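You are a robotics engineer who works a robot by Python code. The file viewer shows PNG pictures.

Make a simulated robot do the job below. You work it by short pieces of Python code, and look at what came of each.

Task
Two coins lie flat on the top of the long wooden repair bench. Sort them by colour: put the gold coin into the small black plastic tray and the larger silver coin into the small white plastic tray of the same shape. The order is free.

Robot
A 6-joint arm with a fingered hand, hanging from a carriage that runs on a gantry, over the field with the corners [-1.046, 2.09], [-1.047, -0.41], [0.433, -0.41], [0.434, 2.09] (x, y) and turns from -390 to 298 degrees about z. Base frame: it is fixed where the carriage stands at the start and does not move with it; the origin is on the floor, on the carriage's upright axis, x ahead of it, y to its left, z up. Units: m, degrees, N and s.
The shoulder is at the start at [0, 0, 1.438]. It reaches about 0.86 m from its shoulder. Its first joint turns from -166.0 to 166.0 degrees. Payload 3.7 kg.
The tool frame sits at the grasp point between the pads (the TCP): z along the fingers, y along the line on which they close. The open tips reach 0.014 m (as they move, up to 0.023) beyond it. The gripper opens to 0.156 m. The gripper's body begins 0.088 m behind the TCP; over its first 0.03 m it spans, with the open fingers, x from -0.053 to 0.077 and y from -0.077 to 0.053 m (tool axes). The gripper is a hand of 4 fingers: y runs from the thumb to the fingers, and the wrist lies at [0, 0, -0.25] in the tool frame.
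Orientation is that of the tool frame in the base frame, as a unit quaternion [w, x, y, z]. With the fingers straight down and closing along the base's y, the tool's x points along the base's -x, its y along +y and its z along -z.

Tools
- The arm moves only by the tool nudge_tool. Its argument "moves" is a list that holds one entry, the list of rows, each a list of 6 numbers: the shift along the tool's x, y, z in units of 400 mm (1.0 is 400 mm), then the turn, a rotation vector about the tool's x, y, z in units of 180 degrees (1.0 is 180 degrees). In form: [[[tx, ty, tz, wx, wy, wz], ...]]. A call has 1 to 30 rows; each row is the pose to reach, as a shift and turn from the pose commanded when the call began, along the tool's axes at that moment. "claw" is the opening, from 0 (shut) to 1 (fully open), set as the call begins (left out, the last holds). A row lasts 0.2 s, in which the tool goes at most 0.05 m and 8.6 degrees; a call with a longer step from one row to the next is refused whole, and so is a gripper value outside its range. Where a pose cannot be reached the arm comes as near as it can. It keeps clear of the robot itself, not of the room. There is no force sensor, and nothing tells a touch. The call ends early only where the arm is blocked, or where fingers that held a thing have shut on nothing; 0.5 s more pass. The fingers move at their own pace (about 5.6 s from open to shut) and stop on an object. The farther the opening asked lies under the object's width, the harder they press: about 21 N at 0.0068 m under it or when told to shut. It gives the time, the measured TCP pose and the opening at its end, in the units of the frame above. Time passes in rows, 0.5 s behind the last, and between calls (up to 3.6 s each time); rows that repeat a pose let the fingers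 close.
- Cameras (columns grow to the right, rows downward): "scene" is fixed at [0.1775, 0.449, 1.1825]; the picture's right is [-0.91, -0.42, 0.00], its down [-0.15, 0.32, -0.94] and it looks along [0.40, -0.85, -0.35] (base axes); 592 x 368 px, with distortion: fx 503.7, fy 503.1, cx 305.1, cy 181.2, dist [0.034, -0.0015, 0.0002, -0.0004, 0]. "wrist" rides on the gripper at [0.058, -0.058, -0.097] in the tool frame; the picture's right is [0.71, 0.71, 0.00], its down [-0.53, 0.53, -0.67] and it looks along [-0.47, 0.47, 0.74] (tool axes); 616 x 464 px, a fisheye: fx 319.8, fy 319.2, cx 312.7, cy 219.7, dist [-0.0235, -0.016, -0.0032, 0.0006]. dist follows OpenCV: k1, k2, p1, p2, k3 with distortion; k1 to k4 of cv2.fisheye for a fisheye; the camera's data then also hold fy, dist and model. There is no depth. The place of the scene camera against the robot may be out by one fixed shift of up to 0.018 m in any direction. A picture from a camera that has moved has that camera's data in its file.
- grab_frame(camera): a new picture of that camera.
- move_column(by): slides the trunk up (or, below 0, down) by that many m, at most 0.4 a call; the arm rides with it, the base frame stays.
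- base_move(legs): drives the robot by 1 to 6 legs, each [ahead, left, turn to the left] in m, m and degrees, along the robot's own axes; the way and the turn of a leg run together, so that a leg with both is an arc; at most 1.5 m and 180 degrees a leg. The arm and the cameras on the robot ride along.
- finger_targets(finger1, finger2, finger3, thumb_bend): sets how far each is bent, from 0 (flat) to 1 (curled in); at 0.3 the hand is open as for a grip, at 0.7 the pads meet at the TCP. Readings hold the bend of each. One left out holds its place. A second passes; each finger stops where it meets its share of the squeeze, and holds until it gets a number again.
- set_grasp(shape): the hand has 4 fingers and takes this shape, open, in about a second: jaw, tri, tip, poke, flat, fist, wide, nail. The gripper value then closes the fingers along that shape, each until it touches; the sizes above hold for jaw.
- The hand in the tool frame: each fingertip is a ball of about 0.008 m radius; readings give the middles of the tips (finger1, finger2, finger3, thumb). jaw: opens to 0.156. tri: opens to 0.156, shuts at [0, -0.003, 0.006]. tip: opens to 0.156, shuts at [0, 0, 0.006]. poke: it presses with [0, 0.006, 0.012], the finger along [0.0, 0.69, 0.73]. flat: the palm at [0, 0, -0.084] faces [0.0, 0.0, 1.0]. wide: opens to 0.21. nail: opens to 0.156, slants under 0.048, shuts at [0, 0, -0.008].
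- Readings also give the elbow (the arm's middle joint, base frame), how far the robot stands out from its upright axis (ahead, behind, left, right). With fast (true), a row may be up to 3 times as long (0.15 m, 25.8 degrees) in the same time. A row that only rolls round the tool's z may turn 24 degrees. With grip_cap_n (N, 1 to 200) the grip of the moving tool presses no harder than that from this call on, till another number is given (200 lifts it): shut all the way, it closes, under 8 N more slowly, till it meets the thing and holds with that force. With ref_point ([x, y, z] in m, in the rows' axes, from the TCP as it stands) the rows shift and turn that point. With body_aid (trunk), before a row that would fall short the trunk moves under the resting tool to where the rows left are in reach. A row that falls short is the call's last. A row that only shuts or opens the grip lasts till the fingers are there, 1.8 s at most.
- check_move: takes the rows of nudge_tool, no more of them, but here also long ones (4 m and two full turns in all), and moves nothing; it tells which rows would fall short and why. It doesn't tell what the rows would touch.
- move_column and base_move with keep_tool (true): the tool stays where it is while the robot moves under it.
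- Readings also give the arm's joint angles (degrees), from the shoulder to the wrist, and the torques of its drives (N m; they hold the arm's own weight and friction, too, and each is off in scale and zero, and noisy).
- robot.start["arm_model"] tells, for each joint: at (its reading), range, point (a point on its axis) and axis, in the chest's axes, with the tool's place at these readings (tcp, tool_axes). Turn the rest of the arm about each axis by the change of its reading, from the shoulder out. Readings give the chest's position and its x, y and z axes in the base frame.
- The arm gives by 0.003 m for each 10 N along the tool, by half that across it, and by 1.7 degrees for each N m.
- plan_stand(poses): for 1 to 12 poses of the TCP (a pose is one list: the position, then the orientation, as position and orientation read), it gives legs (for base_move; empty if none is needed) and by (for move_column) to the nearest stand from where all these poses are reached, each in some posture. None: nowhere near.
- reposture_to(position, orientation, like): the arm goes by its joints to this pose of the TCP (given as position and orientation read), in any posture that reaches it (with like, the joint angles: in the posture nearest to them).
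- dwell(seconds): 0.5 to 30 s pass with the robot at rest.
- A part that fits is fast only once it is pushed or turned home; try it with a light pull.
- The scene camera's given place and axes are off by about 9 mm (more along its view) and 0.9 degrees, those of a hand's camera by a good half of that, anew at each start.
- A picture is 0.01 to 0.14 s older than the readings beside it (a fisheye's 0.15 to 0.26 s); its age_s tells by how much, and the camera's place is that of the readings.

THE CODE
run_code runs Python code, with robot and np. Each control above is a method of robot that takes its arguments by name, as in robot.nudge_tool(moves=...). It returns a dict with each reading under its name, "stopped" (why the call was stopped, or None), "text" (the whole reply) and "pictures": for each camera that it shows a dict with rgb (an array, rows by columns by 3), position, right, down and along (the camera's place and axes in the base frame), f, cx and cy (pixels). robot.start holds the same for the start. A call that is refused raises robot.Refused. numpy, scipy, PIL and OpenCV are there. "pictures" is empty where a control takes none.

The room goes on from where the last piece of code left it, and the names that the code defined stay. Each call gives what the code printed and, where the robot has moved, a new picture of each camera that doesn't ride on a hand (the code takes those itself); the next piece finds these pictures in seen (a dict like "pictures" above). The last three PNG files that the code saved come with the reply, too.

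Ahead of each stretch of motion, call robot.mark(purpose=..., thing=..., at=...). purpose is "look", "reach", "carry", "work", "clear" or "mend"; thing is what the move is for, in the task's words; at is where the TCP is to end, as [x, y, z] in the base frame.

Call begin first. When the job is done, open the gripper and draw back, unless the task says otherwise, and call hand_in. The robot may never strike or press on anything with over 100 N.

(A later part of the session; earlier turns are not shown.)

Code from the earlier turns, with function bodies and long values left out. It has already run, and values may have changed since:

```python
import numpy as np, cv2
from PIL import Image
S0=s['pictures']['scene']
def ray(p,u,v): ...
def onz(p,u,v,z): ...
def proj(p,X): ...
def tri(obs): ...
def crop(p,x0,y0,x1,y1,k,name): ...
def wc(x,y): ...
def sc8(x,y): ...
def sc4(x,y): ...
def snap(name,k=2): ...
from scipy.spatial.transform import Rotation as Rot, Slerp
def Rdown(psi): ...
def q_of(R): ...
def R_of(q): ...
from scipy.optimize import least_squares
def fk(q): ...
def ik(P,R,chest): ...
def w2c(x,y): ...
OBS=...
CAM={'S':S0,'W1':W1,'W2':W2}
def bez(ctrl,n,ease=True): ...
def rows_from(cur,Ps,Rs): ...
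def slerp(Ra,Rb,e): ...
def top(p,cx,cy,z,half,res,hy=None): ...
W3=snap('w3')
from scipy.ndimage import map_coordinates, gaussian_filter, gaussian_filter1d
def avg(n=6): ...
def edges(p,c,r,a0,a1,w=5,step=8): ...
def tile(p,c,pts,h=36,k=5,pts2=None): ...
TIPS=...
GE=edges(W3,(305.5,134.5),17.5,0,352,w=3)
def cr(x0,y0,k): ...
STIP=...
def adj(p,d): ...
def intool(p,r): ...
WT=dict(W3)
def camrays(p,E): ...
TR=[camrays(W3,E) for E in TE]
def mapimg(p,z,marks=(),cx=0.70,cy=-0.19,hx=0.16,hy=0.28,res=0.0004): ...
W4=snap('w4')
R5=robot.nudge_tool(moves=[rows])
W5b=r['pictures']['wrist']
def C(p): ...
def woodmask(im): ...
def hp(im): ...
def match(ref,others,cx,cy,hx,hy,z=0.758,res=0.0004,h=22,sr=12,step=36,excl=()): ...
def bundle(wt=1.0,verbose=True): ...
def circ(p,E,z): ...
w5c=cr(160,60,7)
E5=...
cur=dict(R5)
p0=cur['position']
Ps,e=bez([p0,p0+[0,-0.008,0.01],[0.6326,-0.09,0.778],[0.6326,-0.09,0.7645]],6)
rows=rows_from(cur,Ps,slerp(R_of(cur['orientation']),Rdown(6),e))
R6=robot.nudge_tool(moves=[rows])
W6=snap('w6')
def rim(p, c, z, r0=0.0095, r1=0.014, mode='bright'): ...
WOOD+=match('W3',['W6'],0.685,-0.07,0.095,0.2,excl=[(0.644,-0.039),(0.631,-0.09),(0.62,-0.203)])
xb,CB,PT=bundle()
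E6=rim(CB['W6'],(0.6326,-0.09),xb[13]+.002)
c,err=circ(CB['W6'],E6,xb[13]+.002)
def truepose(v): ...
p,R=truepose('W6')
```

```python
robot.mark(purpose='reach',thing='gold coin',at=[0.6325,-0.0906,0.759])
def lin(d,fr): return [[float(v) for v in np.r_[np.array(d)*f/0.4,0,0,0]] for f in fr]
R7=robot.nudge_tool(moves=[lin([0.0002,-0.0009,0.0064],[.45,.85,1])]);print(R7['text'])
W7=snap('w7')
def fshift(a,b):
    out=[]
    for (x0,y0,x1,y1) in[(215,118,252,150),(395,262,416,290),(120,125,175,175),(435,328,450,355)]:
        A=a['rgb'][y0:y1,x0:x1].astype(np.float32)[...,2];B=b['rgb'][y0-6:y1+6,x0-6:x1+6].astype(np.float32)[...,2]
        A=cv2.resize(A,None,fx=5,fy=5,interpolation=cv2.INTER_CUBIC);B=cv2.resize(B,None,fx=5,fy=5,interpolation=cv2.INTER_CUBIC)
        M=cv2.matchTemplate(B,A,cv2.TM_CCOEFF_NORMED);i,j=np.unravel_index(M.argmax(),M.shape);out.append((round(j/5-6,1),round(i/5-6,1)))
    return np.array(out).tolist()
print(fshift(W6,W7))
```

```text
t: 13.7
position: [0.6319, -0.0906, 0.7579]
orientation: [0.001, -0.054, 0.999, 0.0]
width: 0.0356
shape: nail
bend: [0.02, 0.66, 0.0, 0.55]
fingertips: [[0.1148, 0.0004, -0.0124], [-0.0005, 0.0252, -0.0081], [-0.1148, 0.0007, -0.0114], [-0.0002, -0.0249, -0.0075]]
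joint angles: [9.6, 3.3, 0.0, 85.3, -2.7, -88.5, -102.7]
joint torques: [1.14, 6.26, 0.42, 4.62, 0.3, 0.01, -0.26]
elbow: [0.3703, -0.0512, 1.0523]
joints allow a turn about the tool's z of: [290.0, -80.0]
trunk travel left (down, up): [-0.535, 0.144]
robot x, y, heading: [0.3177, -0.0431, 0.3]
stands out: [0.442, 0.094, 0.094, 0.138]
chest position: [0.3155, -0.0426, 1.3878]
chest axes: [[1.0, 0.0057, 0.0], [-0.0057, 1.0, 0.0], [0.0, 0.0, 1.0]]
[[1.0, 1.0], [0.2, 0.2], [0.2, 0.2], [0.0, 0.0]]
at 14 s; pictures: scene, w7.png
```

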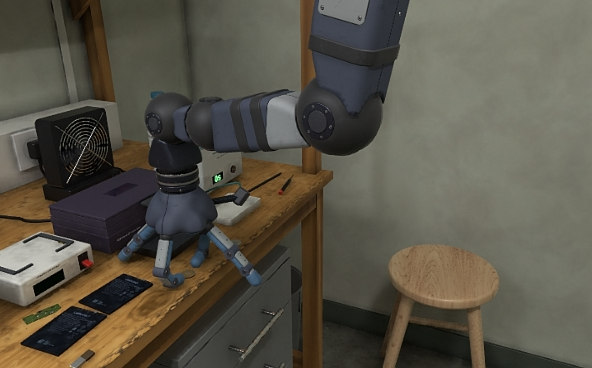

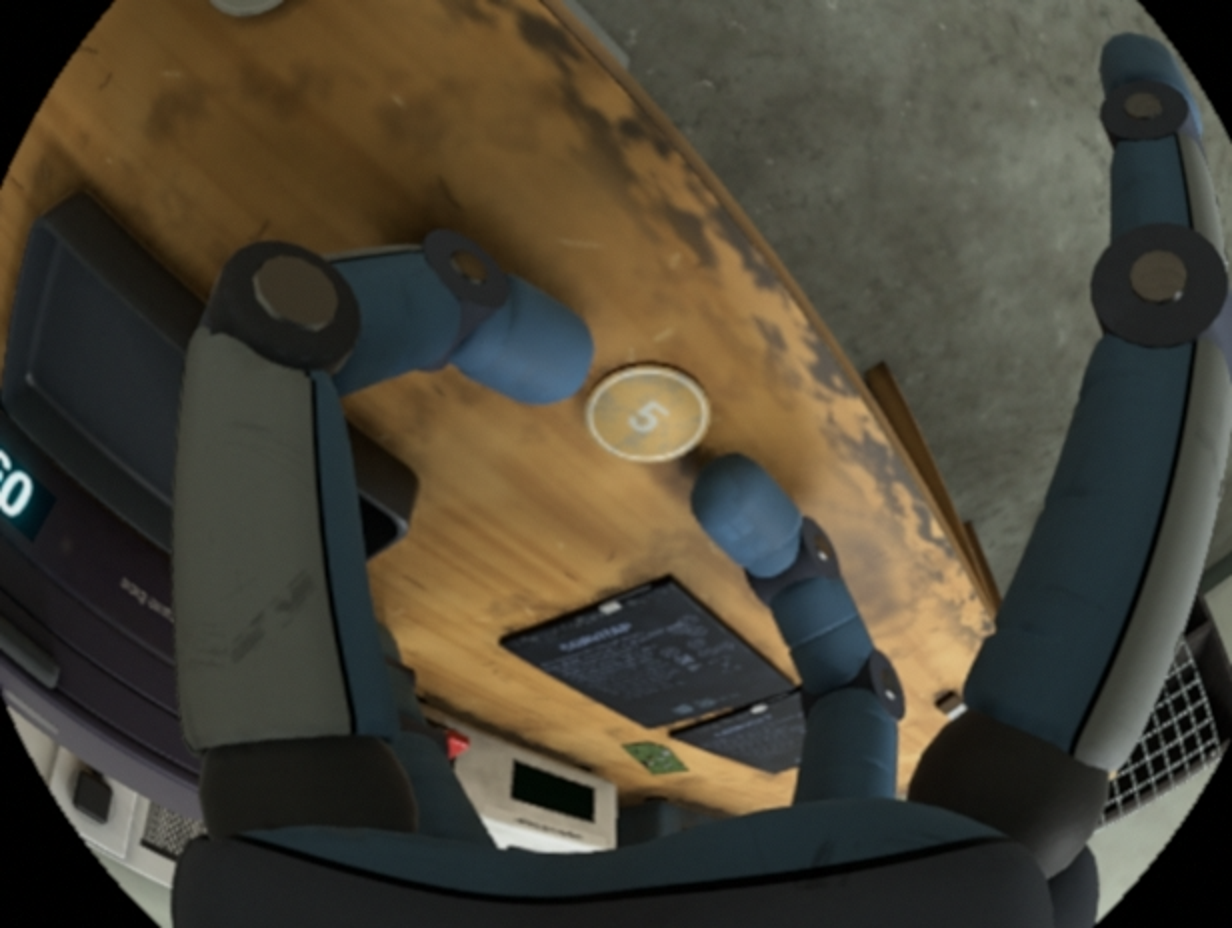

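```python
R8=robot.nudge_tool(moves=[[[0,0,0,0,0,0]]],claw=0,grip_cap_n=5);print(R8['text'])
W8=snap('w8')
```

```text
t: 15.2
position: [0.6317, -0.0915, 0.7599]
orientation: [0.002, -0.054, 0.999, 0.0]
width: 0.0203
shape: nail
bend: [0.11, 0.71, 0.09, 0.58]
fingertips: [[0.108, -0.0002, -0.0055], [0.0005, 0.0172, -0.0078], [-0.1101, -0.0001, -0.0069], [0.0, -0.0176, -0.0081]]
joint angles: [9.6, 3.3, 0.0, 85.3, -2.8, -88.4, -102.6]
joint torques: [2.03, 5.65, 0.18, 4.63, 0.3, -0.07, -0.2]
elbow: [0.3703, -0.0512, 1.0523]
joints allow a turn about the tool's z of: [290.0, -80.0]
trunk travel left (down, up): [-0.535, 0.144]
robot x, y, heading: [0.3177, -0.0431, 0.3]
stands out: [0.437, 0.094, 0.094, 0.138]
chest position: [0.3156, -0.0426, 1.3878]
chest axes: [[1.0, 0.0057, 0.0001], [-0.0057, 1.0, 0.0], [-0.0001, 0.0, 1.0]]
at 15 s; pictures: scene, w8.png
```

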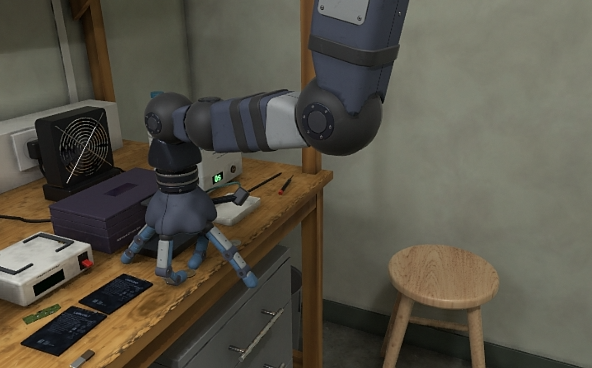

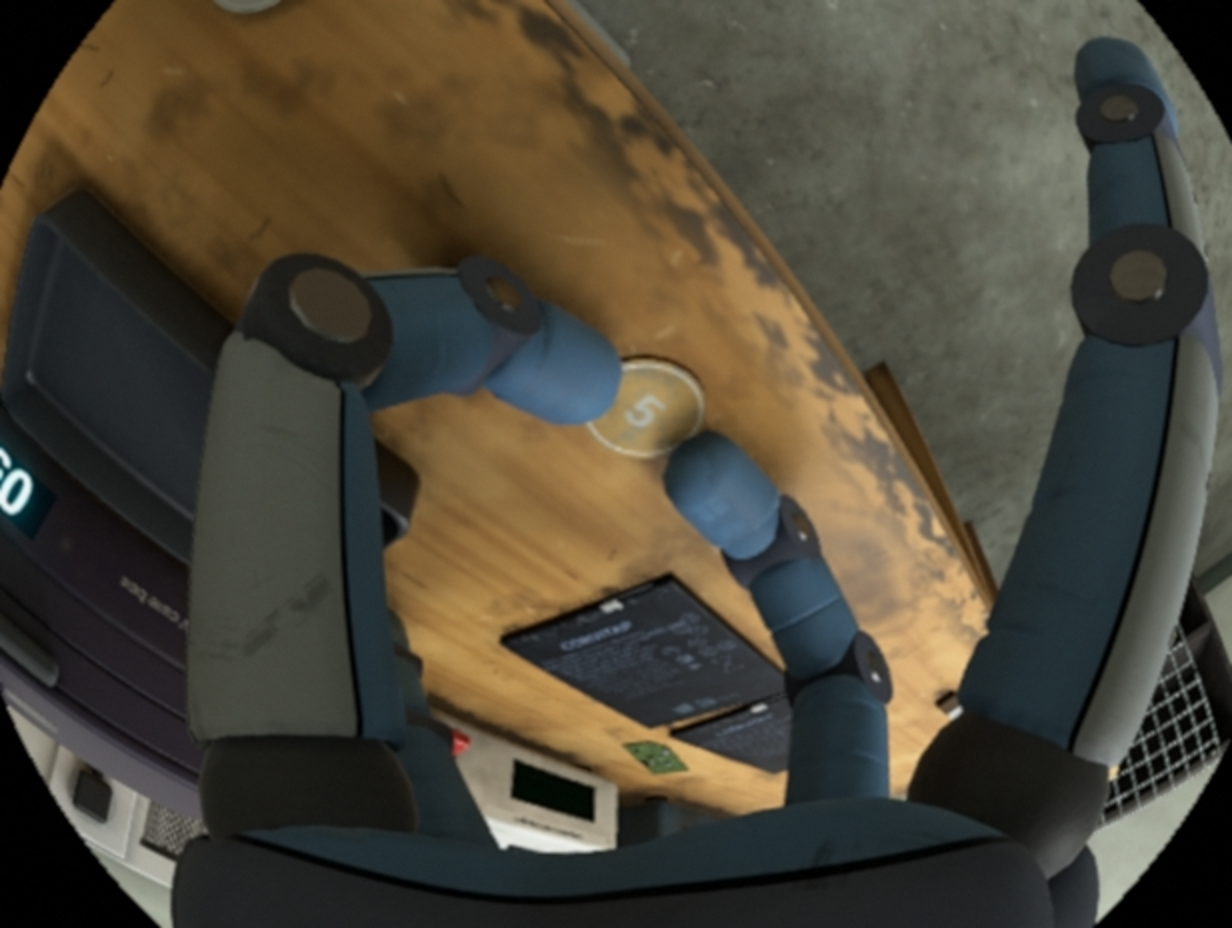

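```python
robot.mark(purpose='carry',thing='gold coin',at=[0.715,-0.16,0.772])
R9=robot.nudge_tool(moves=[lin([0,0,-0.04],[.2,.4,.6,.8,1])]);print(R9['text'])
W9=snap('w9')
crop(robot.grab_frame(camera='scene')['pictures']['scene'],100,170,280,310,8,'s9c.png')
```

```text
t: 16.6
position: [0.6339, -0.0914, 0.7977]
orientation: [0.001, -0.054, 0.999, -0.001]
width: 0.0196
shape: nail
bend: [0.23, 0.71, 0.14, 0.58]
fingertips: [[0.0937, 0.0004, 0.0031], [0.0005, 0.0172, -0.0078], [-0.1045, 0.0005, -0.0022], [0.0, -0.0176, -0.0081]]
joint angles: [9.0, 3.1, 0.0, 93.6, -0.5, -96.5, -104.3]
joint torques: [1.66, 6.91, 0.11, 5.5, 0.44, -0.12, -0.23]
elbow: [0.3714, -0.0493, 1.0529]
joints allow a turn about the tool's z of: [280.0, -70.0]
trunk travel left (down, up): [-0.535, 0.144]
robot x, y, heading: [0.3177, -0.0431, 0.3]
stands out: [0.433, 0.094, 0.094, 0.139]
chest position: [0.3155, -0.0427, 1.3878]
chest axes: [[1.0, 0.0057, 0.0], [-0.0057, 1.0, 0.0], [0.0, 0.0, 1.0]]
at 17 s; pictures: scene, w9.png, s9c.png
```

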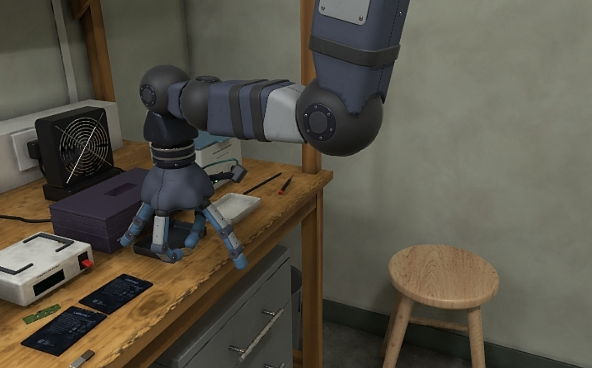

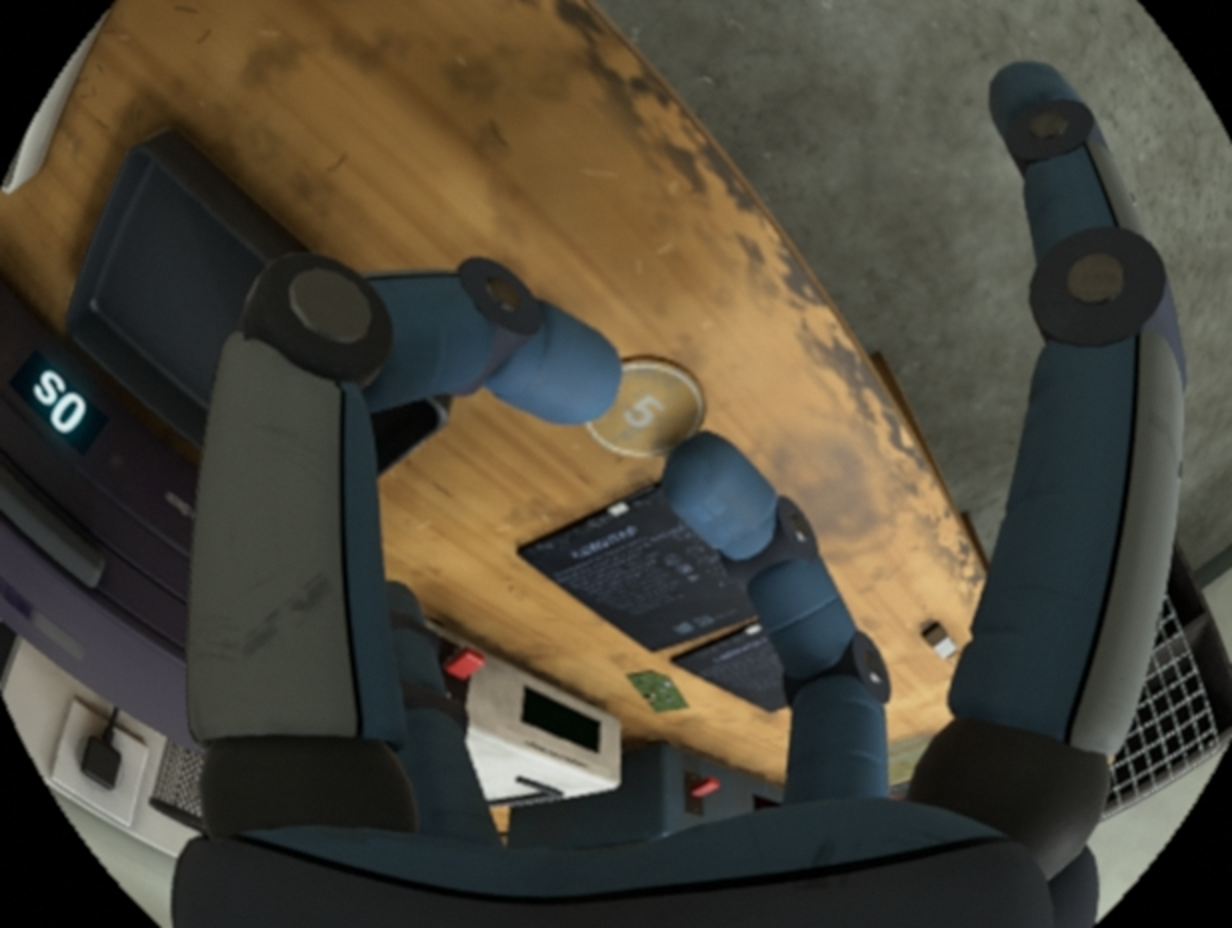

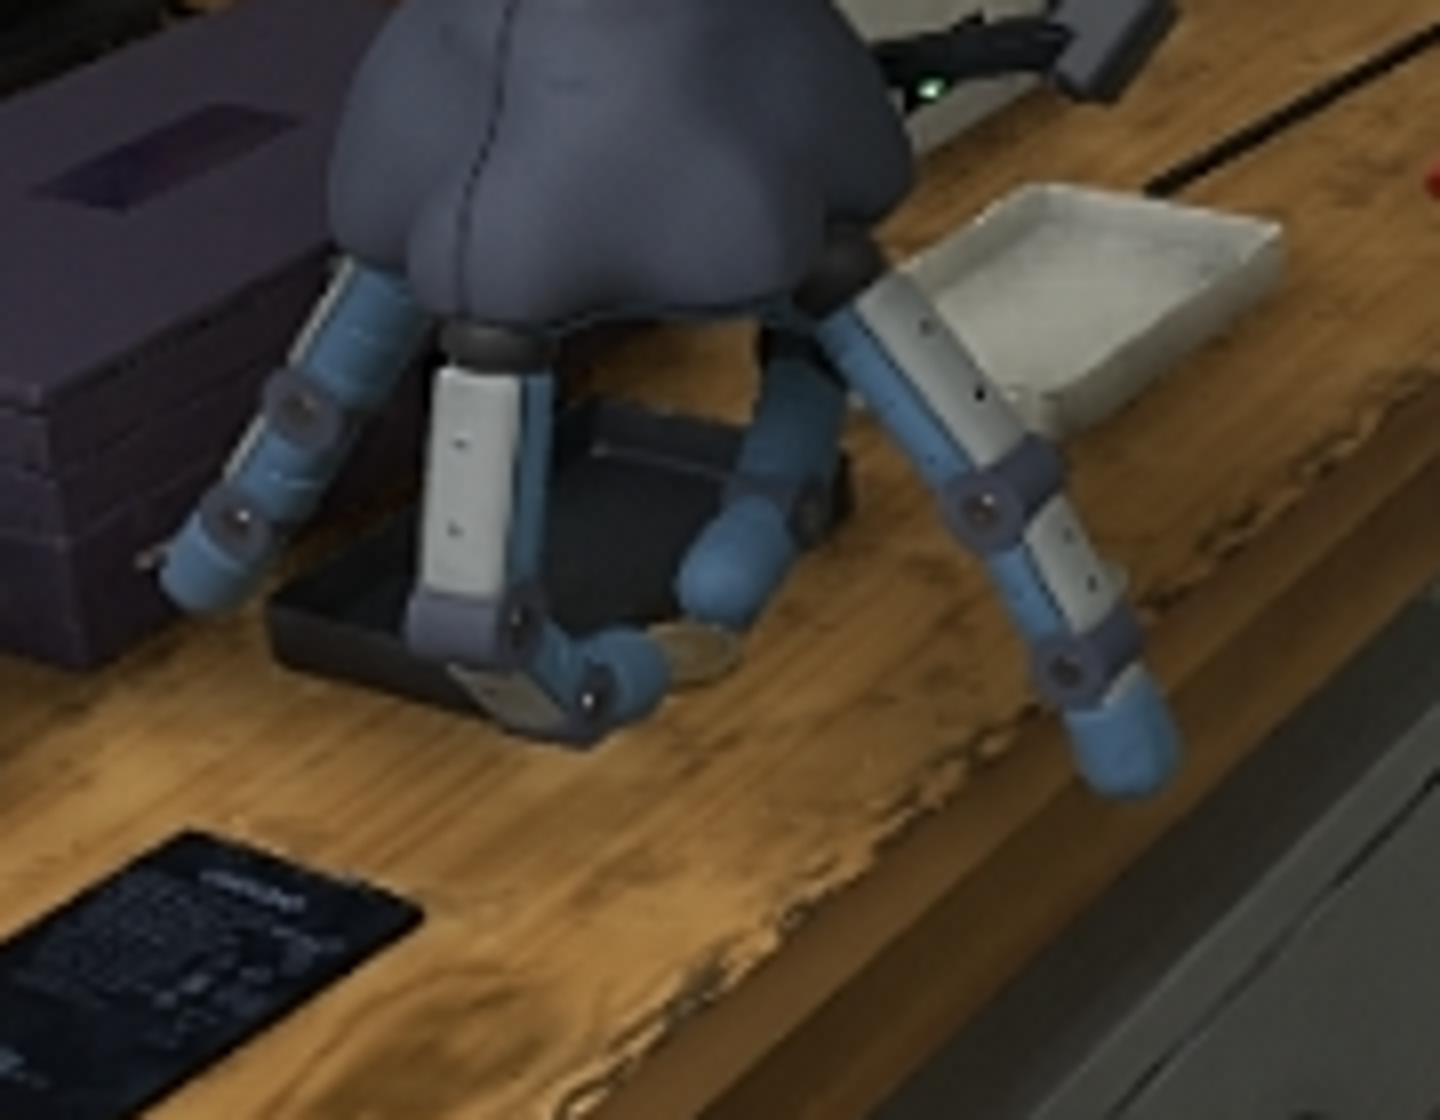

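```python
r=robot.grab_frame(camera='wrist');W9b=r['pictures']['wrist'];print({k:v for k,v in r.items() if k!='pictures'})
Image.fromarray(np.hstack([p['rgb'][0:300,440:616] for p in (W7,W8,W9,W9b)])).resize((1408,600),Image.BICUBIC).save('t.png')
print(robot.check_move(moves=[[[0,0,0,0,0,0]]])['text'])
print(np.array(R9['position'])+R_of(R9['orientation']).apply(R9['fingertips']))
```

```text
{'stopped': None, 'text': 'taken', 'taken': ''}
every row is in reach
fingertips at the last pose, as now bent (base frame): [[0.539, -0.1, 0.795], [0.631, -0.073, 0.806], [0.736, -0.079, 0.8], [0.634, -0.108, 0.806]]
[[ 0.54070955 -0.10110857  0.79442224]
 [ 0.6315325  -0.07433942  0.80546283]
 [ 0.73773238 -0.07963419  0.80009626]
 [ 0.63578008 -0.10888212  0.805837  ]]
at 17 s; pictures: scene, t.png
```

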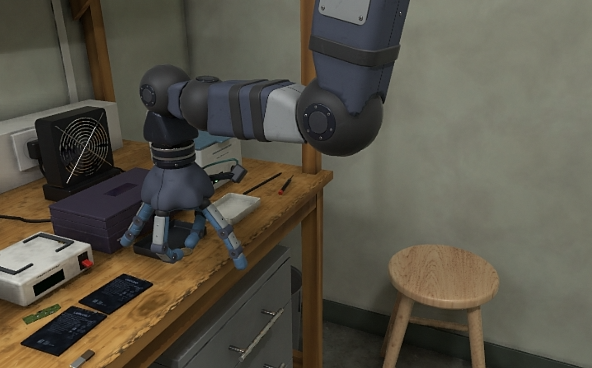

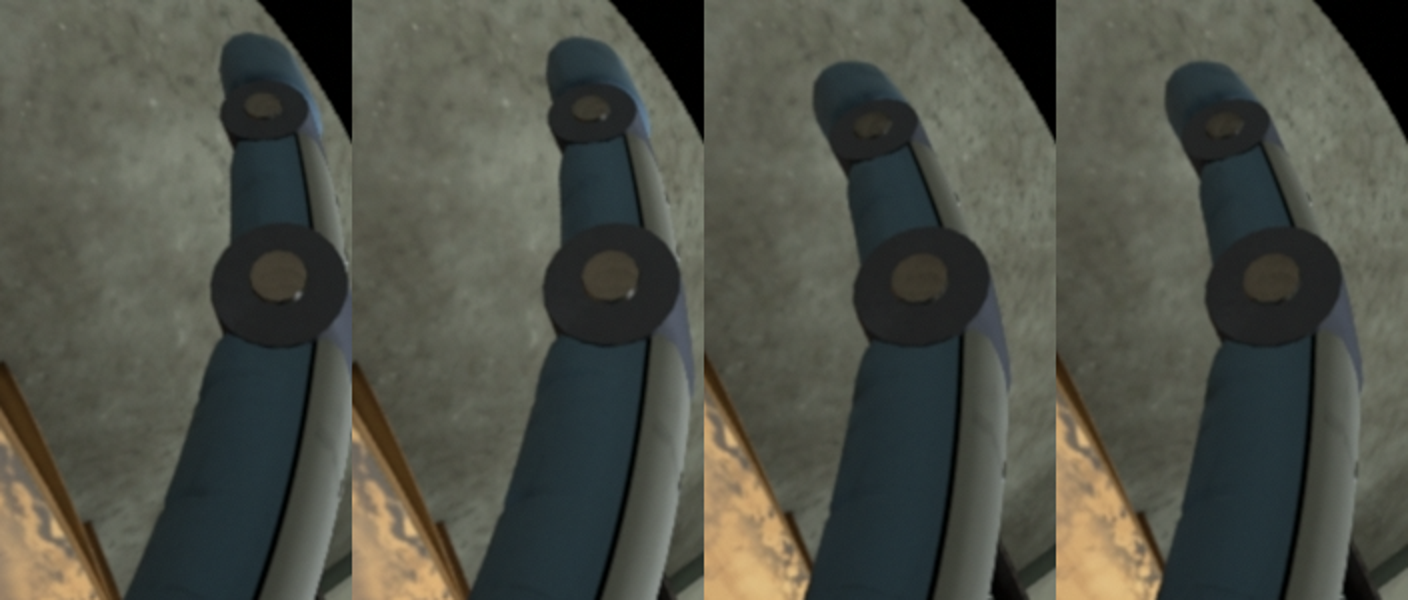

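```python
CAM['W9']=W9
def cc(p,x0,y0,w,h,k): return cv2.resize(np.clip((p['rgb'][y0:y0+h,x0:x0+w]/255.)**.6*255,0,255).astype(np.uint8),None,fx=k,fy=k,interpolation=cv2.INTER_CUBIC)
Image.fromarray(np.hstack([cc(W3,0,160,100,180,5),cc(W4,0,180,100,180,5),cc(W9,0,140,100,180,5)])).save('t.png')
Image.fromarray(cc(S0,90,165,110,100,10)).save('t2.png')
wt=adj(WT,xb[:6])
def onx(u,v,x,ax=0):
    o,d=ray(wt,u/2-.25,v/2-.25);return (o+d*(x-o[ax])/d[ax]).round(4)
print('shut thumb',onx(503,293,.0095),onx(330,303,.011),'f2',onx(797,523,.0095),onx(873,662,.011))
print('open thumb',onx(466,263,.0095),onx(296,290,.011),'f2',onx(818,546,.0095),onx(885,680,.011))
print('f1 flat',onx(1143,105,-.0095,1),onx(1158,276,-.011,1),'f1 now',onx(1048,124,-.0095,1),onx(1094,276,-.011,1))
```

```text
shut thumb [ 0.0095 -0.0396 -0.0172] [ 0.011  -0.0588 -0.0441] f2 [ 0.0095  0.0335 -0.0164] [ 0.011   0.0517 -0.043 ]
open thumb [ 0.0095 -0.0466 -0.0168] [ 0.011  -0.0626 -0.0456] f2 [ 0.0095  0.0409 -0.0183] [ 0.011   0.056  -0.0458]
f1 flat [ 0.0989 -0.0095 -0.0311] [ 0.0766 -0.011  -0.0563] f1 now [ 0.0863 -0.0095 -0.021 ] [ 0.0713 -0.011  -0.051 ]
at 17 s; pictures: t.png, t2.png
```

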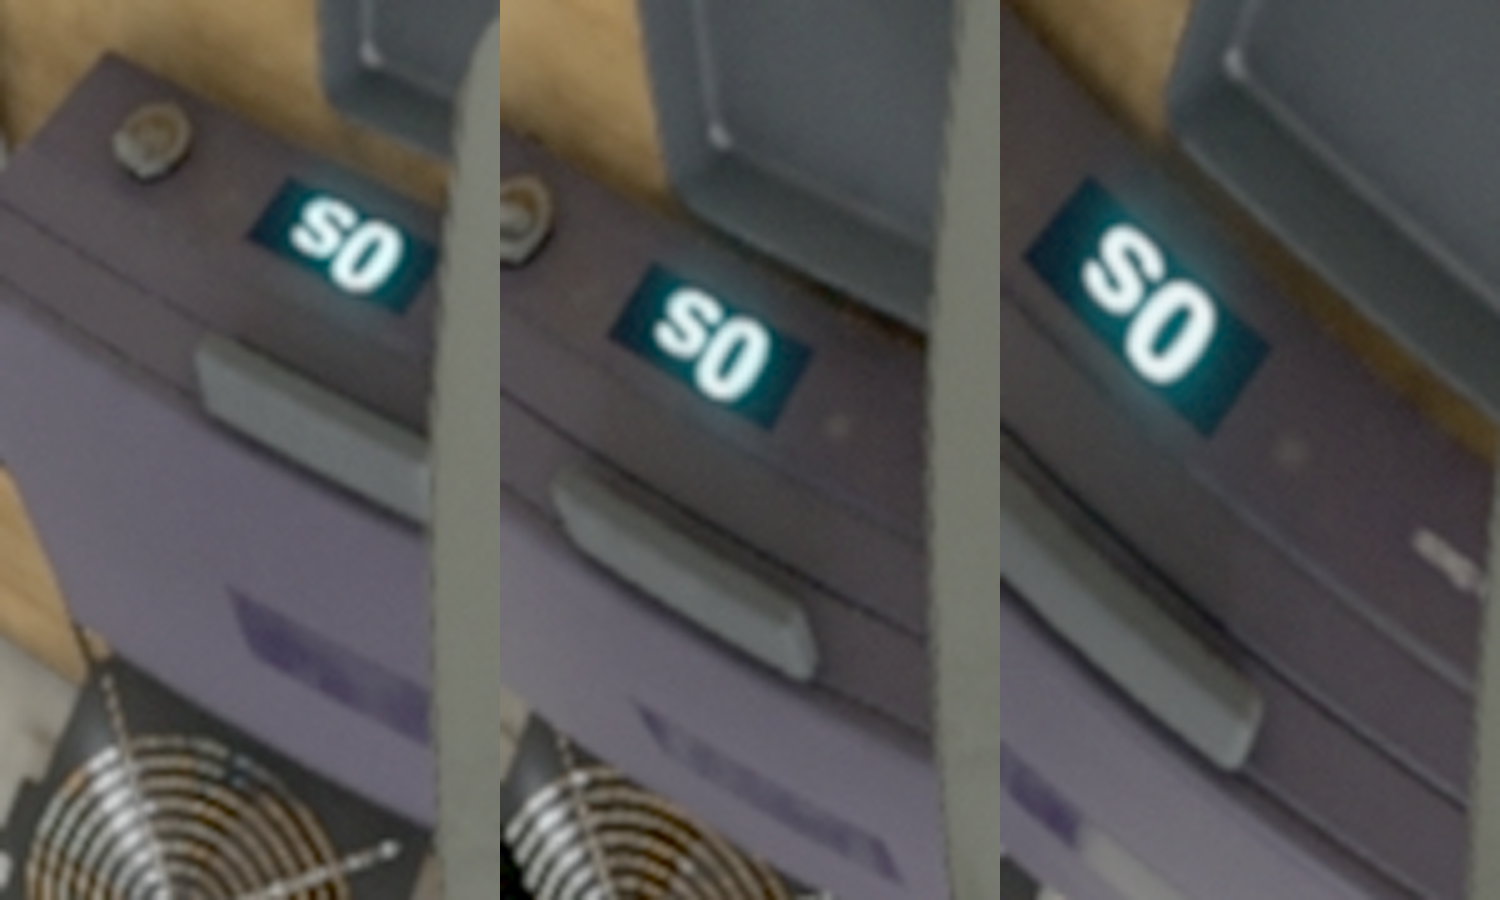

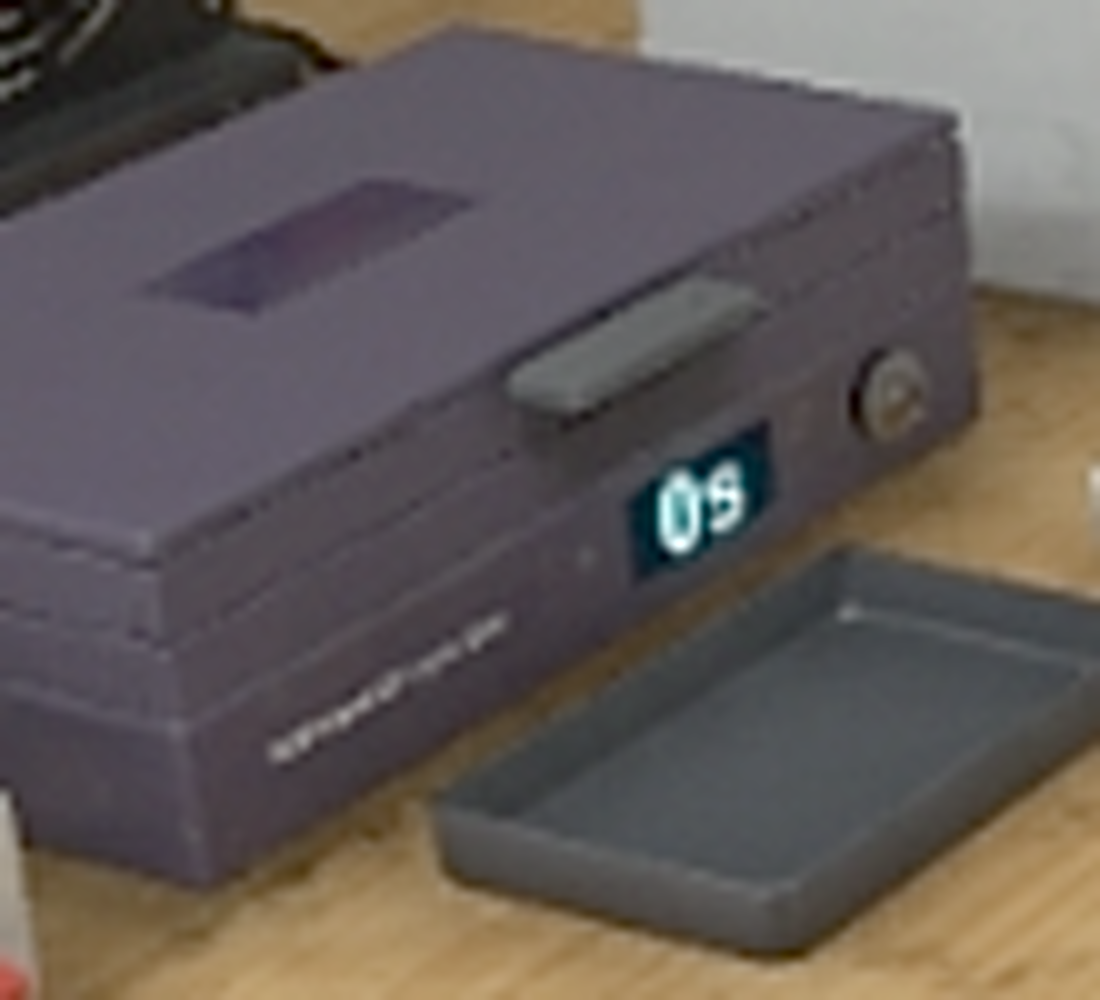

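```python
s10=cr(90,165,10);a3=cr(0,160,5);a4=cr(-100,180,5);a9=cr(-200,140,5)
C9=C(W9)
for n,o in [('handle front r',[(CB['S'],*s10(768,298)),(CB['W3'],*a3(195,355)),(CB['W4'],*a4(552,485))]),
 ('handle front l',[(CB['S'],*s10(570,398)),(C9,*a9(1250,722)),(CB['W4'],*a4(797,630))]),
 ('handle root l',[(CB['S'],*s10(505,380)),(C9,*a9(1235,770)),(CB['W4'],*a4(808,682))]),
 ('disp',[(CB['S'],*s10(772,415)),(CB['W3'],*a3(248,238)),(CB['W4'],*a4(610,335)),(C9,*a9(1025,258))]),
 ('floor corner',[(CB['S'],*s10(848,612)),(CB['W3'],*a3(371,57)),(CB['W4'],*a4(718,136)),(C9,*a9(1235,66))]),
 ('rim corner',[(CB['S'],*s10(843,545)),(CB['W3'],*a3(332,103)),(CB['W4'],*a4(680,200)),(C9,*a9(1172,128))])]:
    X,e=tri(o);print(n,X.round(4),np.round(e,4))
print(onz(CB['S'],*s10(207,892),.7596),onz(CB['S'],*s10(150,548),.829))
for n,pts,z in [('blk',[(187,525),(520,312),(773,375),(465,595)],.7745),('wht',[(712,262),(950,102),(1205,145),(965,315)],.7745)]:
    P=np.array([onz(CB['S'],*sc8(*q),z) for q in pts]);print(n,P.round(3).tolist())
Image.fromarray(mapimg(CB['W2'],0.7745)).save('m2.png')
Image.fromarray(mapimg(C9,0.7745)).save('m9.png')
```

```text
handle front r [ 0.7598 -0.2069  0.8278] [0.0013 0.0017 0.0003]
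handle front l [ 0.7644 -0.1604  0.826 ] [0.0008 0.0017 0.001 ]
handle root l [ 0.7779 -0.1602  0.8276] [0.0011 0.0016 0.0005]
disp [ 0.7761 -0.2227  0.7938] [0.0006 0.0008 0.0013 0.002 ]
floor corner [ 0.753  -0.2109  0.7636] [0.0008 0.0006 0.0006 0.0018]
rim corner [ 0.7527 -0.2105  0.7776] [0.0011 0.0007 0.0009 0.002 ]
[ 0.78904053 -0.08941892  0.7596    ] [ 0.77955185 -0.08142405  0.829     ]
blk [[0.754, -0.107, 0.774], [0.755, -0.217, 0.774], [0.683, -0.214, 0.774], [0.682, -0.107, 0.774]]
wht [[0.731, -0.257, 0.774], [0.732, -0.363, 0.774], [0.658, -0.365, 0.774], [0.66, -0.257, 0.774]]
at 17 s; pictures: m2.png, m9.png
```

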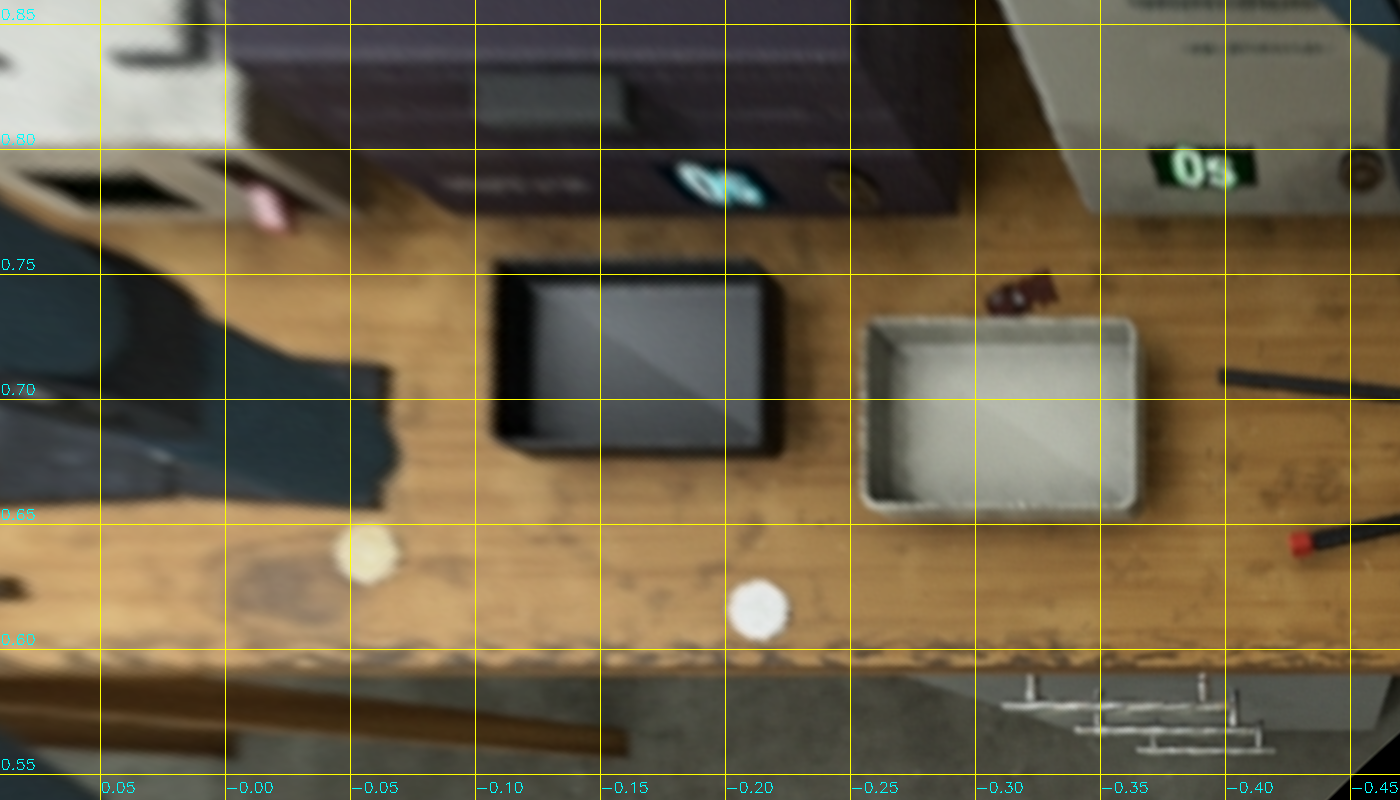

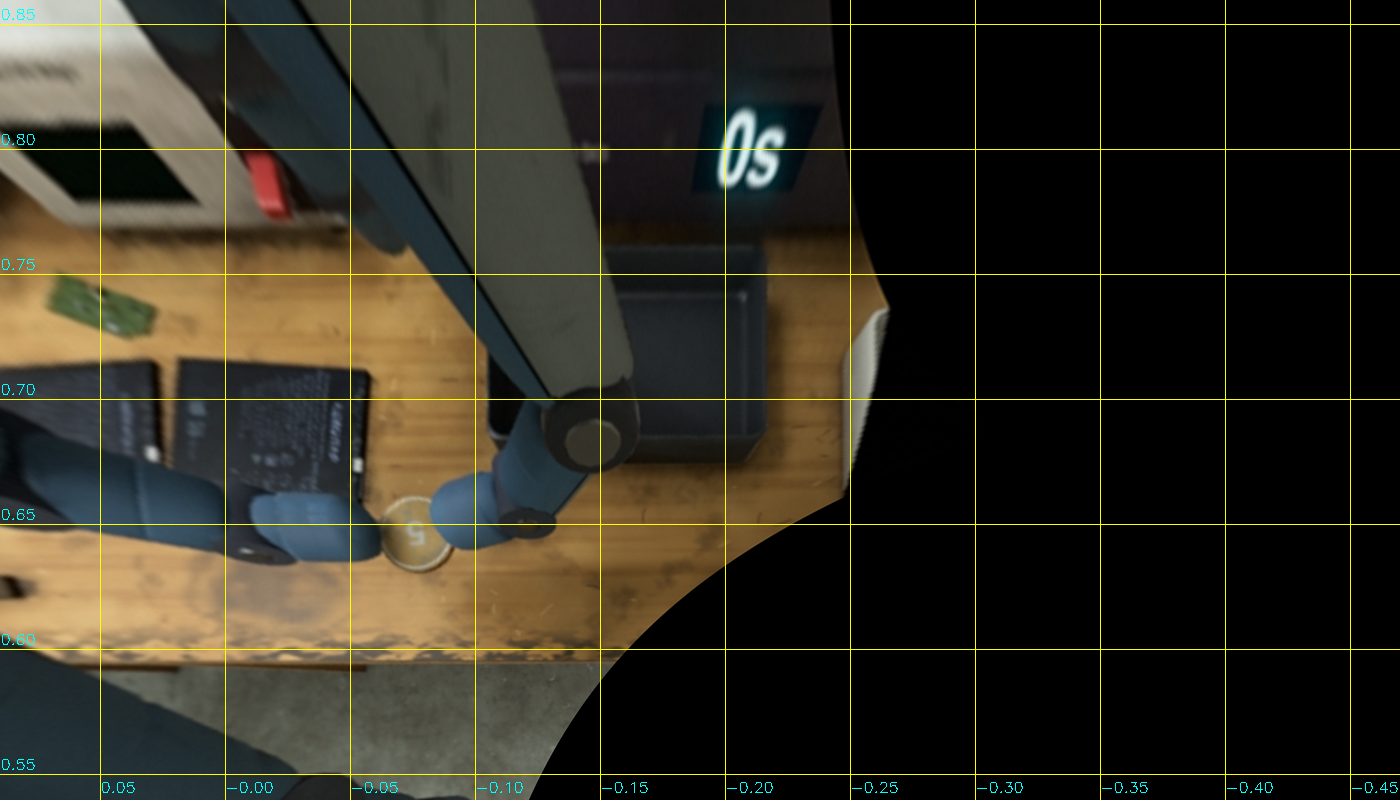

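```python
ZB=0.7596
def walls(n,x0,x1,y0,y1,h=.7755,t=.003):
    return {n+'F':(x0,x0+t,y0,y1,.7,h),n+'B':(x1-t,x1,y0,y1,.7,h),n+'R':(x0,x1,y0,y0+t,.7,h),n+'L':(x0,x1,y1-t,y1,.7,h),n+'floor':(x0,x1,y0,y1,.7,.7622)}
BOX={'bench':(.595,1.2,-.62,1,.7,ZB),'purple':(.778,.93,-.292,-.080,.7,.833),'handle':(.759,.79,-.213,-.157,.819,.83),'pbtn':(.772,.79,-.268,-.247,.772,.793),
'wdev':(.78,.92,-.046,.08,.7,.80),'red':(.762,.79,-.036,-.019,.772,.787),'bat':(.662,.73,-.05,.125,.7,.7635),'clean':(.778,.93,-.49,-.342,.7,.87),'chip':(.742,.765,-.33,-.295,.7,.764),
'spud':(.70,.725,-.55,-.393,.7,.765),'screw':(.64,.67,-.55,-.42,.7,.77),'post':(.61,.67,-.62,-.55,.7,1.5)}
BOX.update(walls('blk',.682,.757,-.216,-.106));BOX.update(walls('wht',.657,.733,-.366,-.255))
BN=list(BOX);BA=np.array([BOX[k] for k in BN]);BL=BA[:,0::2];BH=BA[:,1::2]
def chain(J,dirv):
    J=np.array(J+[(0.044,-0.087)]);rad=[.0086,.009,.0105,.011];out=[]
    for i in range(3):
        for t in np.linspace(0,1,7):
            r,z=J[i]*(1-t)+J[i+1]*t;out.append([dirv[0]*r,dirv[1]*r,z,rad[i]*(1-t)+rad[i+1]*t])
    return out
def pinch(w):
    t=(w-.02)/.015;J=np.array([(0.0174,-.008),(.0365,-.017),(.055,-.044)])*(1-t)+np.array([(.025,-.008),(.044,-.0175),(.059,-.0457)])*t
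    return chain(J.tolist(),(0,1))+chain(J.tolist(),(0,-1))
def side(b,sg):
    B=[0,.14,.23,.3];T=np.array([[(.115,-.0115),(.099,-.029),(.0766,-.0563)],[(.1045,-.0025),(.092,-.023),(.073,-.053)],[(.094,.003),(.085,-.019),(.07,-.05)],[(.086,.006),(.081,-.016),(.067,-.048)]])
    J=[[np.interp(b,B,T[:,i,k]) for k in range(2)] for i in range(3)];return chain(J,(sg,0))
def clear(p,R,SP):
    P=p+R.apply(SP[:,:3]);q=np.maximum(BL[None]-P[:,None],P[:,None]-BH[None])
    d=np.linalg.norm(np.maximum(q,0),axis=2)+np.minimum(q.max(2),0)-SP[:,3:4];return d.min(0)
def rep(p,R,SP,n=5):
    d=clear(np.array(p),R,SP);return [(BN[i],round(float(d[i])*1000,1)) for i in np.argsort(d)[:n]]
need=np.array([.008 if k in('purple','handle','pbtn','wdev','red','clean','post') else .0025 for k in BN])
def Rp(psi,ax=0,ay=0): return Rdown(psi)*Rot.from_rotvec(np.radians([ax,ay,0]))
def search(SP,xs,ys,psis,axs=(0,),ays=(0,),zs=np.arange(.764,.80,.001),n=12):
    res=[]
    for psi in psis:
      best=None
      for ax in axs:
       for ay in ays:
        R=Rp(psi,ax,ay)
        for x in xs:
            for y in ys:
                ok=None
                for z in zs[::-1][::2]:
                    m=(clear(np.array([x,y,z]),R,SP)-need).min()
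                    if m<0: break
                    ok=(round(float(z-m),4),round(float(x),3),round(float(y),3),psi,ax,ay)
                if ok and (best is None or ok<best): best=ok
      if best: print(best)
SPall=np.array(pinch(.02)+pinch(.029)+side(0,1)+side(.14,1)+side(.23,1)+side(0,-1)+side(.14,-1))
import time;t0=time.time()
search(SPall,np.arange(.70,.726,.005),np.arange(-.195,-.124,.005),list(range(-135,-54,5))+[55,60,65],axs=(-10,-5,0,5,10),ays=(0,1.5),zs=np.arange(.764,.791,.001))
print(time.time()-t0)
```

```text
(0.7825, 0.7, -0.165, -125, -10, 0)
(0.7826, 0.7, -0.175, -120, -10, 1.5)
(0.7822, 0.7, -0.125, -115, -10, 1.5)
(0.782, 0.7, -0.125, -110, -10, 0)
(0.7801, 0.7, -0.125, -105, -5, 0)
(0.7786, 0.7, -0.125, -100, 0, 0)
(0.7786, 0.7, -0.13, -95, 0, 0)
(0.7786, 0.7, -0.135, -90, 0, 0)
(0.7786, 0.7, -0.14, -85, 0, 0)
(0.7786, 0.7, -0.14, -80, 0, 0)
(0.7785, 0.7, -0.14, -75, 5, 0)
(0.7771, 0.7, -0.145, -70, 5, 0)
(0.7759, 0.7, -0.16, -65, 10, 0)
(0.7808, 0.7, -0.14, -60, -5, 0)
(0.7825, 0.7, -0.165, 55, 10, 0)
(0.7843, 0.7, -0.16, 60, 10, 0)
(0.7827, 0.7, -0.125, 65, 10, 0)
1.2626783847808838
at 17 s; pictures: none, as the robot has not moved
```

```python
need=np.array([.007 if k in('purple','handle','pbtn','wdev','red','clean','post') else .0015 for k in BN])
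search(SPall,np.arange(.704,.72,.002),np.arange(-.185,-.126,.002),list(range(-100,-54,3)),axs=(-10,-5,0,5,10,15),ays=(-3,0,3),zs=np.arange(.764,.791,.001))
print()
search(SPall,np.arange(.704,.72,.002),np.arange(-.185,-.126,.002),list(range(-100,-54,3)),zs=np.arange(.764,.791,.001))
```

```text
(0.7788, 0.704, -0.127, -100, 0, 3)
(0.7795, 0.704, -0.131, -97, -5, 0)
(0.7795, 0.704, -0.133, -94, -5, 0)
(0.7795, 0.704, -0.137, -91, -5, 0)
(0.7795, 0.704, -0.139, -88, -5, 0)
(0.7795, 0.704, -0.141, -85, -5, 0)
(0.7795, 0.704, -0.143, -82, -5, 0)
(0.7784, 0.704, -0.151, -79, 0, -3)
(0.7776, 0.704, -0.153, -76, 0, -3)
(0.7776, 0.704, -0.155, -73, 0, -3)
(0.7776, 0.704, -0.159, -70, 0, -3)
(0.7767, 0.704, -0.161, -67, 5, 0)
(0.7759, 0.704, -0.163, -64, 5, 0)
(0.7815, 0.704, -0.141, -61, -10, -3)

(0.789, 0.704, -0.129, -100, 0, 0)
(0.7788, 0.704, -0.143, -79, 0, 0)
(0.7782, 0.704, -0.143, -76, 0, 0)
(0.7776, 0.704, -0.145, -73, 0, 0)
(0.7776, 0.704, -0.149, -70, 0, 0)
(0.7776, 0.704, -0.159, -67, 0, 0)
(0.7776, 0.704, -0.161, -64, 0, 0)
at 17 s; pictures: none, as the robot has not moved
```

```python
cur=dict(R9);cur['position']=np.array([0.633,-0.091,0.798])
Ps,e=bez([cur['position'],[0.628,-0.14,0.806],[0.705,-0.148,0.795]],15)
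Rs=slerp(R_of(cur['orientation']),Rp(-70),e)
for p,R in zip(Ps,Rs): print(p.round(3),rep(p,R,SPall,3))
print(rep([.705,-.148,.7775],Rp(-70),SPall,9))
rows=rows_from(cur,Ps,Rs)
print(robot.check_move(moves=[rows])['text'], np.abs(np.diff(np.array(rows)[:,5])).max()*180)
```

```text
[ 0.633 -0.092  0.798] [('purple', 22.0), ('blkL', 26.1), ('blkB', 30.1)]
[ 0.633 -0.095  0.799] [('blkL', 21.8), ('purple', 21.9), ('blkB', 26.2)]
[ 0.633 -0.101  0.799] [('blkL', 18.3), ('purple', 21.6), ('blkB', 23.0)]
[ 0.634 -0.108  0.8  ] [('blkL', 20.9), ('purple', 21.1), ('blkB', 23.3)]
[ 0.637 -0.116  0.801] [('handle', 10.5), ('purple', 20.2), ('blkB', 23.4)]
[ 0.643 -0.124  0.801] [('handle', 1.6), ('purple', 18.7), ('blkB', 22.8)]
[ 0.651 -0.131  0.801] [('handle', 0.5), ('purple', 17.0), ('blkB', 21.7)]
[ 0.66  -0.137  0.8  ] [('handle', 0.1), ('purple', 16.1), ('blkB', 20.5)]
[ 0.67  -0.141  0.799] [('handle', 1.8), ('purple', 16.2), ('blkR', 18.0)]
[ 0.68  -0.144  0.798] [('handle', 9.2), ('purple', 17.5), ('blkR', 18.4)]
[ 0.688 -0.146  0.797] [('handle', 14.2), ('pbtn', 18.9), ('purple', 19.4)]
[ 0.695 -0.147  0.796] [('handle', 17.0), ('pbtn', 19.7), ('blkF', 20.4)]
[ 0.701 -0.147  0.796] [('purple', 15.4), ('handle', 18.3), ('whtL', 18.3)]
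[ 0.704 -0.148  0.795] [('purple', 11.2), ('whtB', 16.8), ('whtL', 16.8)]
[ 0.705 -0.148  0.795] [('purple', 9.8), ('whtB', 16.3), ('whtL', 16.3)]
[('blkF', 1.4), ('whtB', 4.0), ('whtL', 4.0), ('bat', 6.0), ('bench', 6.3), ('purple', 8.6), ('whtfloor', 12.7), ('blkB', 13.0), ('blkfloor', 14.7)]
every row is in reach
fingertips at the last pose, as now bent (base frame): [[0.672, -0.059, 0.792], [0.72, -0.142, 0.803], [0.74, -0.245, 0.797], [0.687, -0.153, 0.803]] 7.963821059095752
at 17 s; pictures: scene
```

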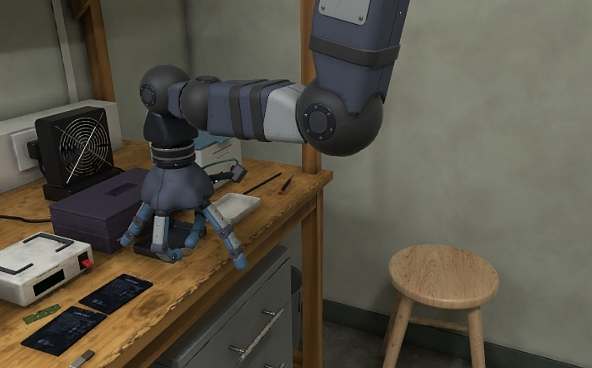

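```python
def ease(t): t=np.clip(t,0,1);return (1-np.cos(np.pi*t))/2
def trap(n,k=3):
    v=np.minimum(np.minimum(np.arange(1,n+1),np.arange(n,0,-1)),k).astype(float);return np.cumsum(v)/v.sum()
n=15
Ps,e=bez([cur['position'],[0.622,-0.135,0.803],[0.65,-0.147,0.80],[0.705,-0.147,0.793]],n)
er=np.r_[trap(12),np.ones(n-12)]
Rs=slerp(R_of(cur['orientation']),Rp(-70),er)
for p,R in zip(Ps,Rs): print(p.round(3),rep(p,R,SPall,3))
rows=rows_from(cur,Ps,Rs)
print(robot.check_move(moves=[rows])['text'], np.abs(np.diff(np.array(rows)[:,5])).max()*180)
```

```text
[ 0.633 -0.092  0.798] [('purple', 21.9), ('blkL', 24.0), ('blkB', 28.1)]
[ 0.632 -0.096  0.799] [('blkL', 18.2), ('purple', 22.5), ('blkB', 23.5)]
[ 0.631 -0.101  0.799] [('blkL', 19.2), ('blkB', 24.3), ('purple', 24.8)]
[ 0.631 -0.109  0.8  ] [('handle', 16.0), ('blkB', 27.0), ('purple', 28.6)]
[ 0.632 -0.119  0.8  ] [('handle', 14.7), ('blkB', 29.8), ('blkfloor', 32.2)]
[ 0.637 -0.128  0.8  ] [('handle', 17.1), ('blkB', 31.2), ('blkR', 31.8)]
[ 0.645 -0.136  0.8  ] [('handle', 17.7), ('blkR', 20.4), ('blkB', 30.6)]
[ 0.656 -0.141  0.799] [('blkR', 17.5), ('handle', 20.7), ('blkF', 24.5)]
[ 0.667 -0.144  0.798] [('blkR', 19.5), ('blkF', 21.6), ('bench', 26.5)]
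[ 0.677 -0.146  0.796] [('whtL', 20.3), ('whtB', 20.6), ('blkF', 21.3)]
[ 0.687 -0.146  0.795] [('whtL', 16.8), ('whtB', 17.0), ('blkF', 21.5)]
[ 0.694 -0.147  0.794] [('whtL', 15.0), ('whtB', 15.0), ('blkF', 18.5)]
[ 0.7   -0.147  0.794] [('purple', 14.0), ('whtB', 14.4), ('whtL', 14.4)]
[ 0.704 -0.147  0.793] [('purple', 10.4), ('whtB', 14.7), ('whtL', 14.7)]
[ 0.705 -0.147  0.793] [('purple', 9.2), ('whtB', 15.0), ('whtL', 15.0)]
every row is in reach
fingertips at the last pose, as now bent (base frame): [[0.672, -0.058, 0.79], [0.72, -0.141, 0.801], [0.74, -0.244, 0.795], [0.687, -0.152, 0.801]] 7.618806218076486
at 17 s; pictures: scene
```

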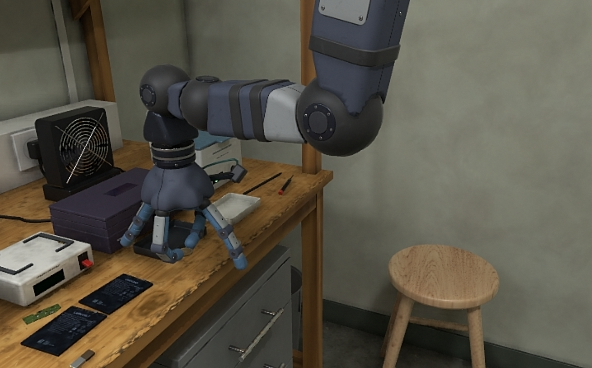

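```python
Ps,e=bez([cur['position'],[0.621,-0.135,0.806],[0.65,-0.147,0.804],[0.704,-0.147,0.801]],n)
print(min(rep(p,R,SPall,1)[0][1] for p,R in zip(Ps,Rs)))
rows=rows_from(cur,Ps,Rs)
robot.mark(purpose='carry',thing='gold coin',at=[0.705,-0.147,0.778])
R10=robot.nudge_tool(moves=[rows]);print(R10['text'])
W10=snap('w10')
crop(robot.grab_frame(camera='scene')['pictures']['scene'],90,150,270,290,8,'s10c.png')
```

```text
13.4
t: 19.9
position: [0.7035, -0.1461, 0.8011]
orientation: [-0.001, 0.573, 0.82, 0.001]
width: 0.0194
shape: nail
bend: [0.23, 0.71, 0.14, 0.58]
fingertips: [[0.0937, 0.0004, 0.0031], [0.0009, 0.0168, -0.0086], [-0.1045, 0.0005, -0.0022], [0.0, -0.0176, -0.0081]]
joint angles: [15.0, 17.3, 0.0, 75.3, 1.9, -92.7, -36.7]
joint torques: [1.54, 10.78, 0.39, 5.33, 0.39, -0.06, -0.22]
elbow: [0.4443, -0.0797, 1.0754]
joints allow a turn about the tool's z of: [220.0, -140.0]
trunk travel left (down, up): [-0.535, 0.144]
robot x, y, heading: [0.3177, -0.0431, 0.3]
stands out: [0.456, 0.094, 0.094, 0.216]
chest position: [0.3155, -0.0426, 1.3878]
chest axes: [[1.0, 0.0057, 0.0], [-0.0057, 1.0, 0.0], [0.0, 0.0, 1.0]]
at 20 s; pictures: scene, w10.png, s10c.png
```

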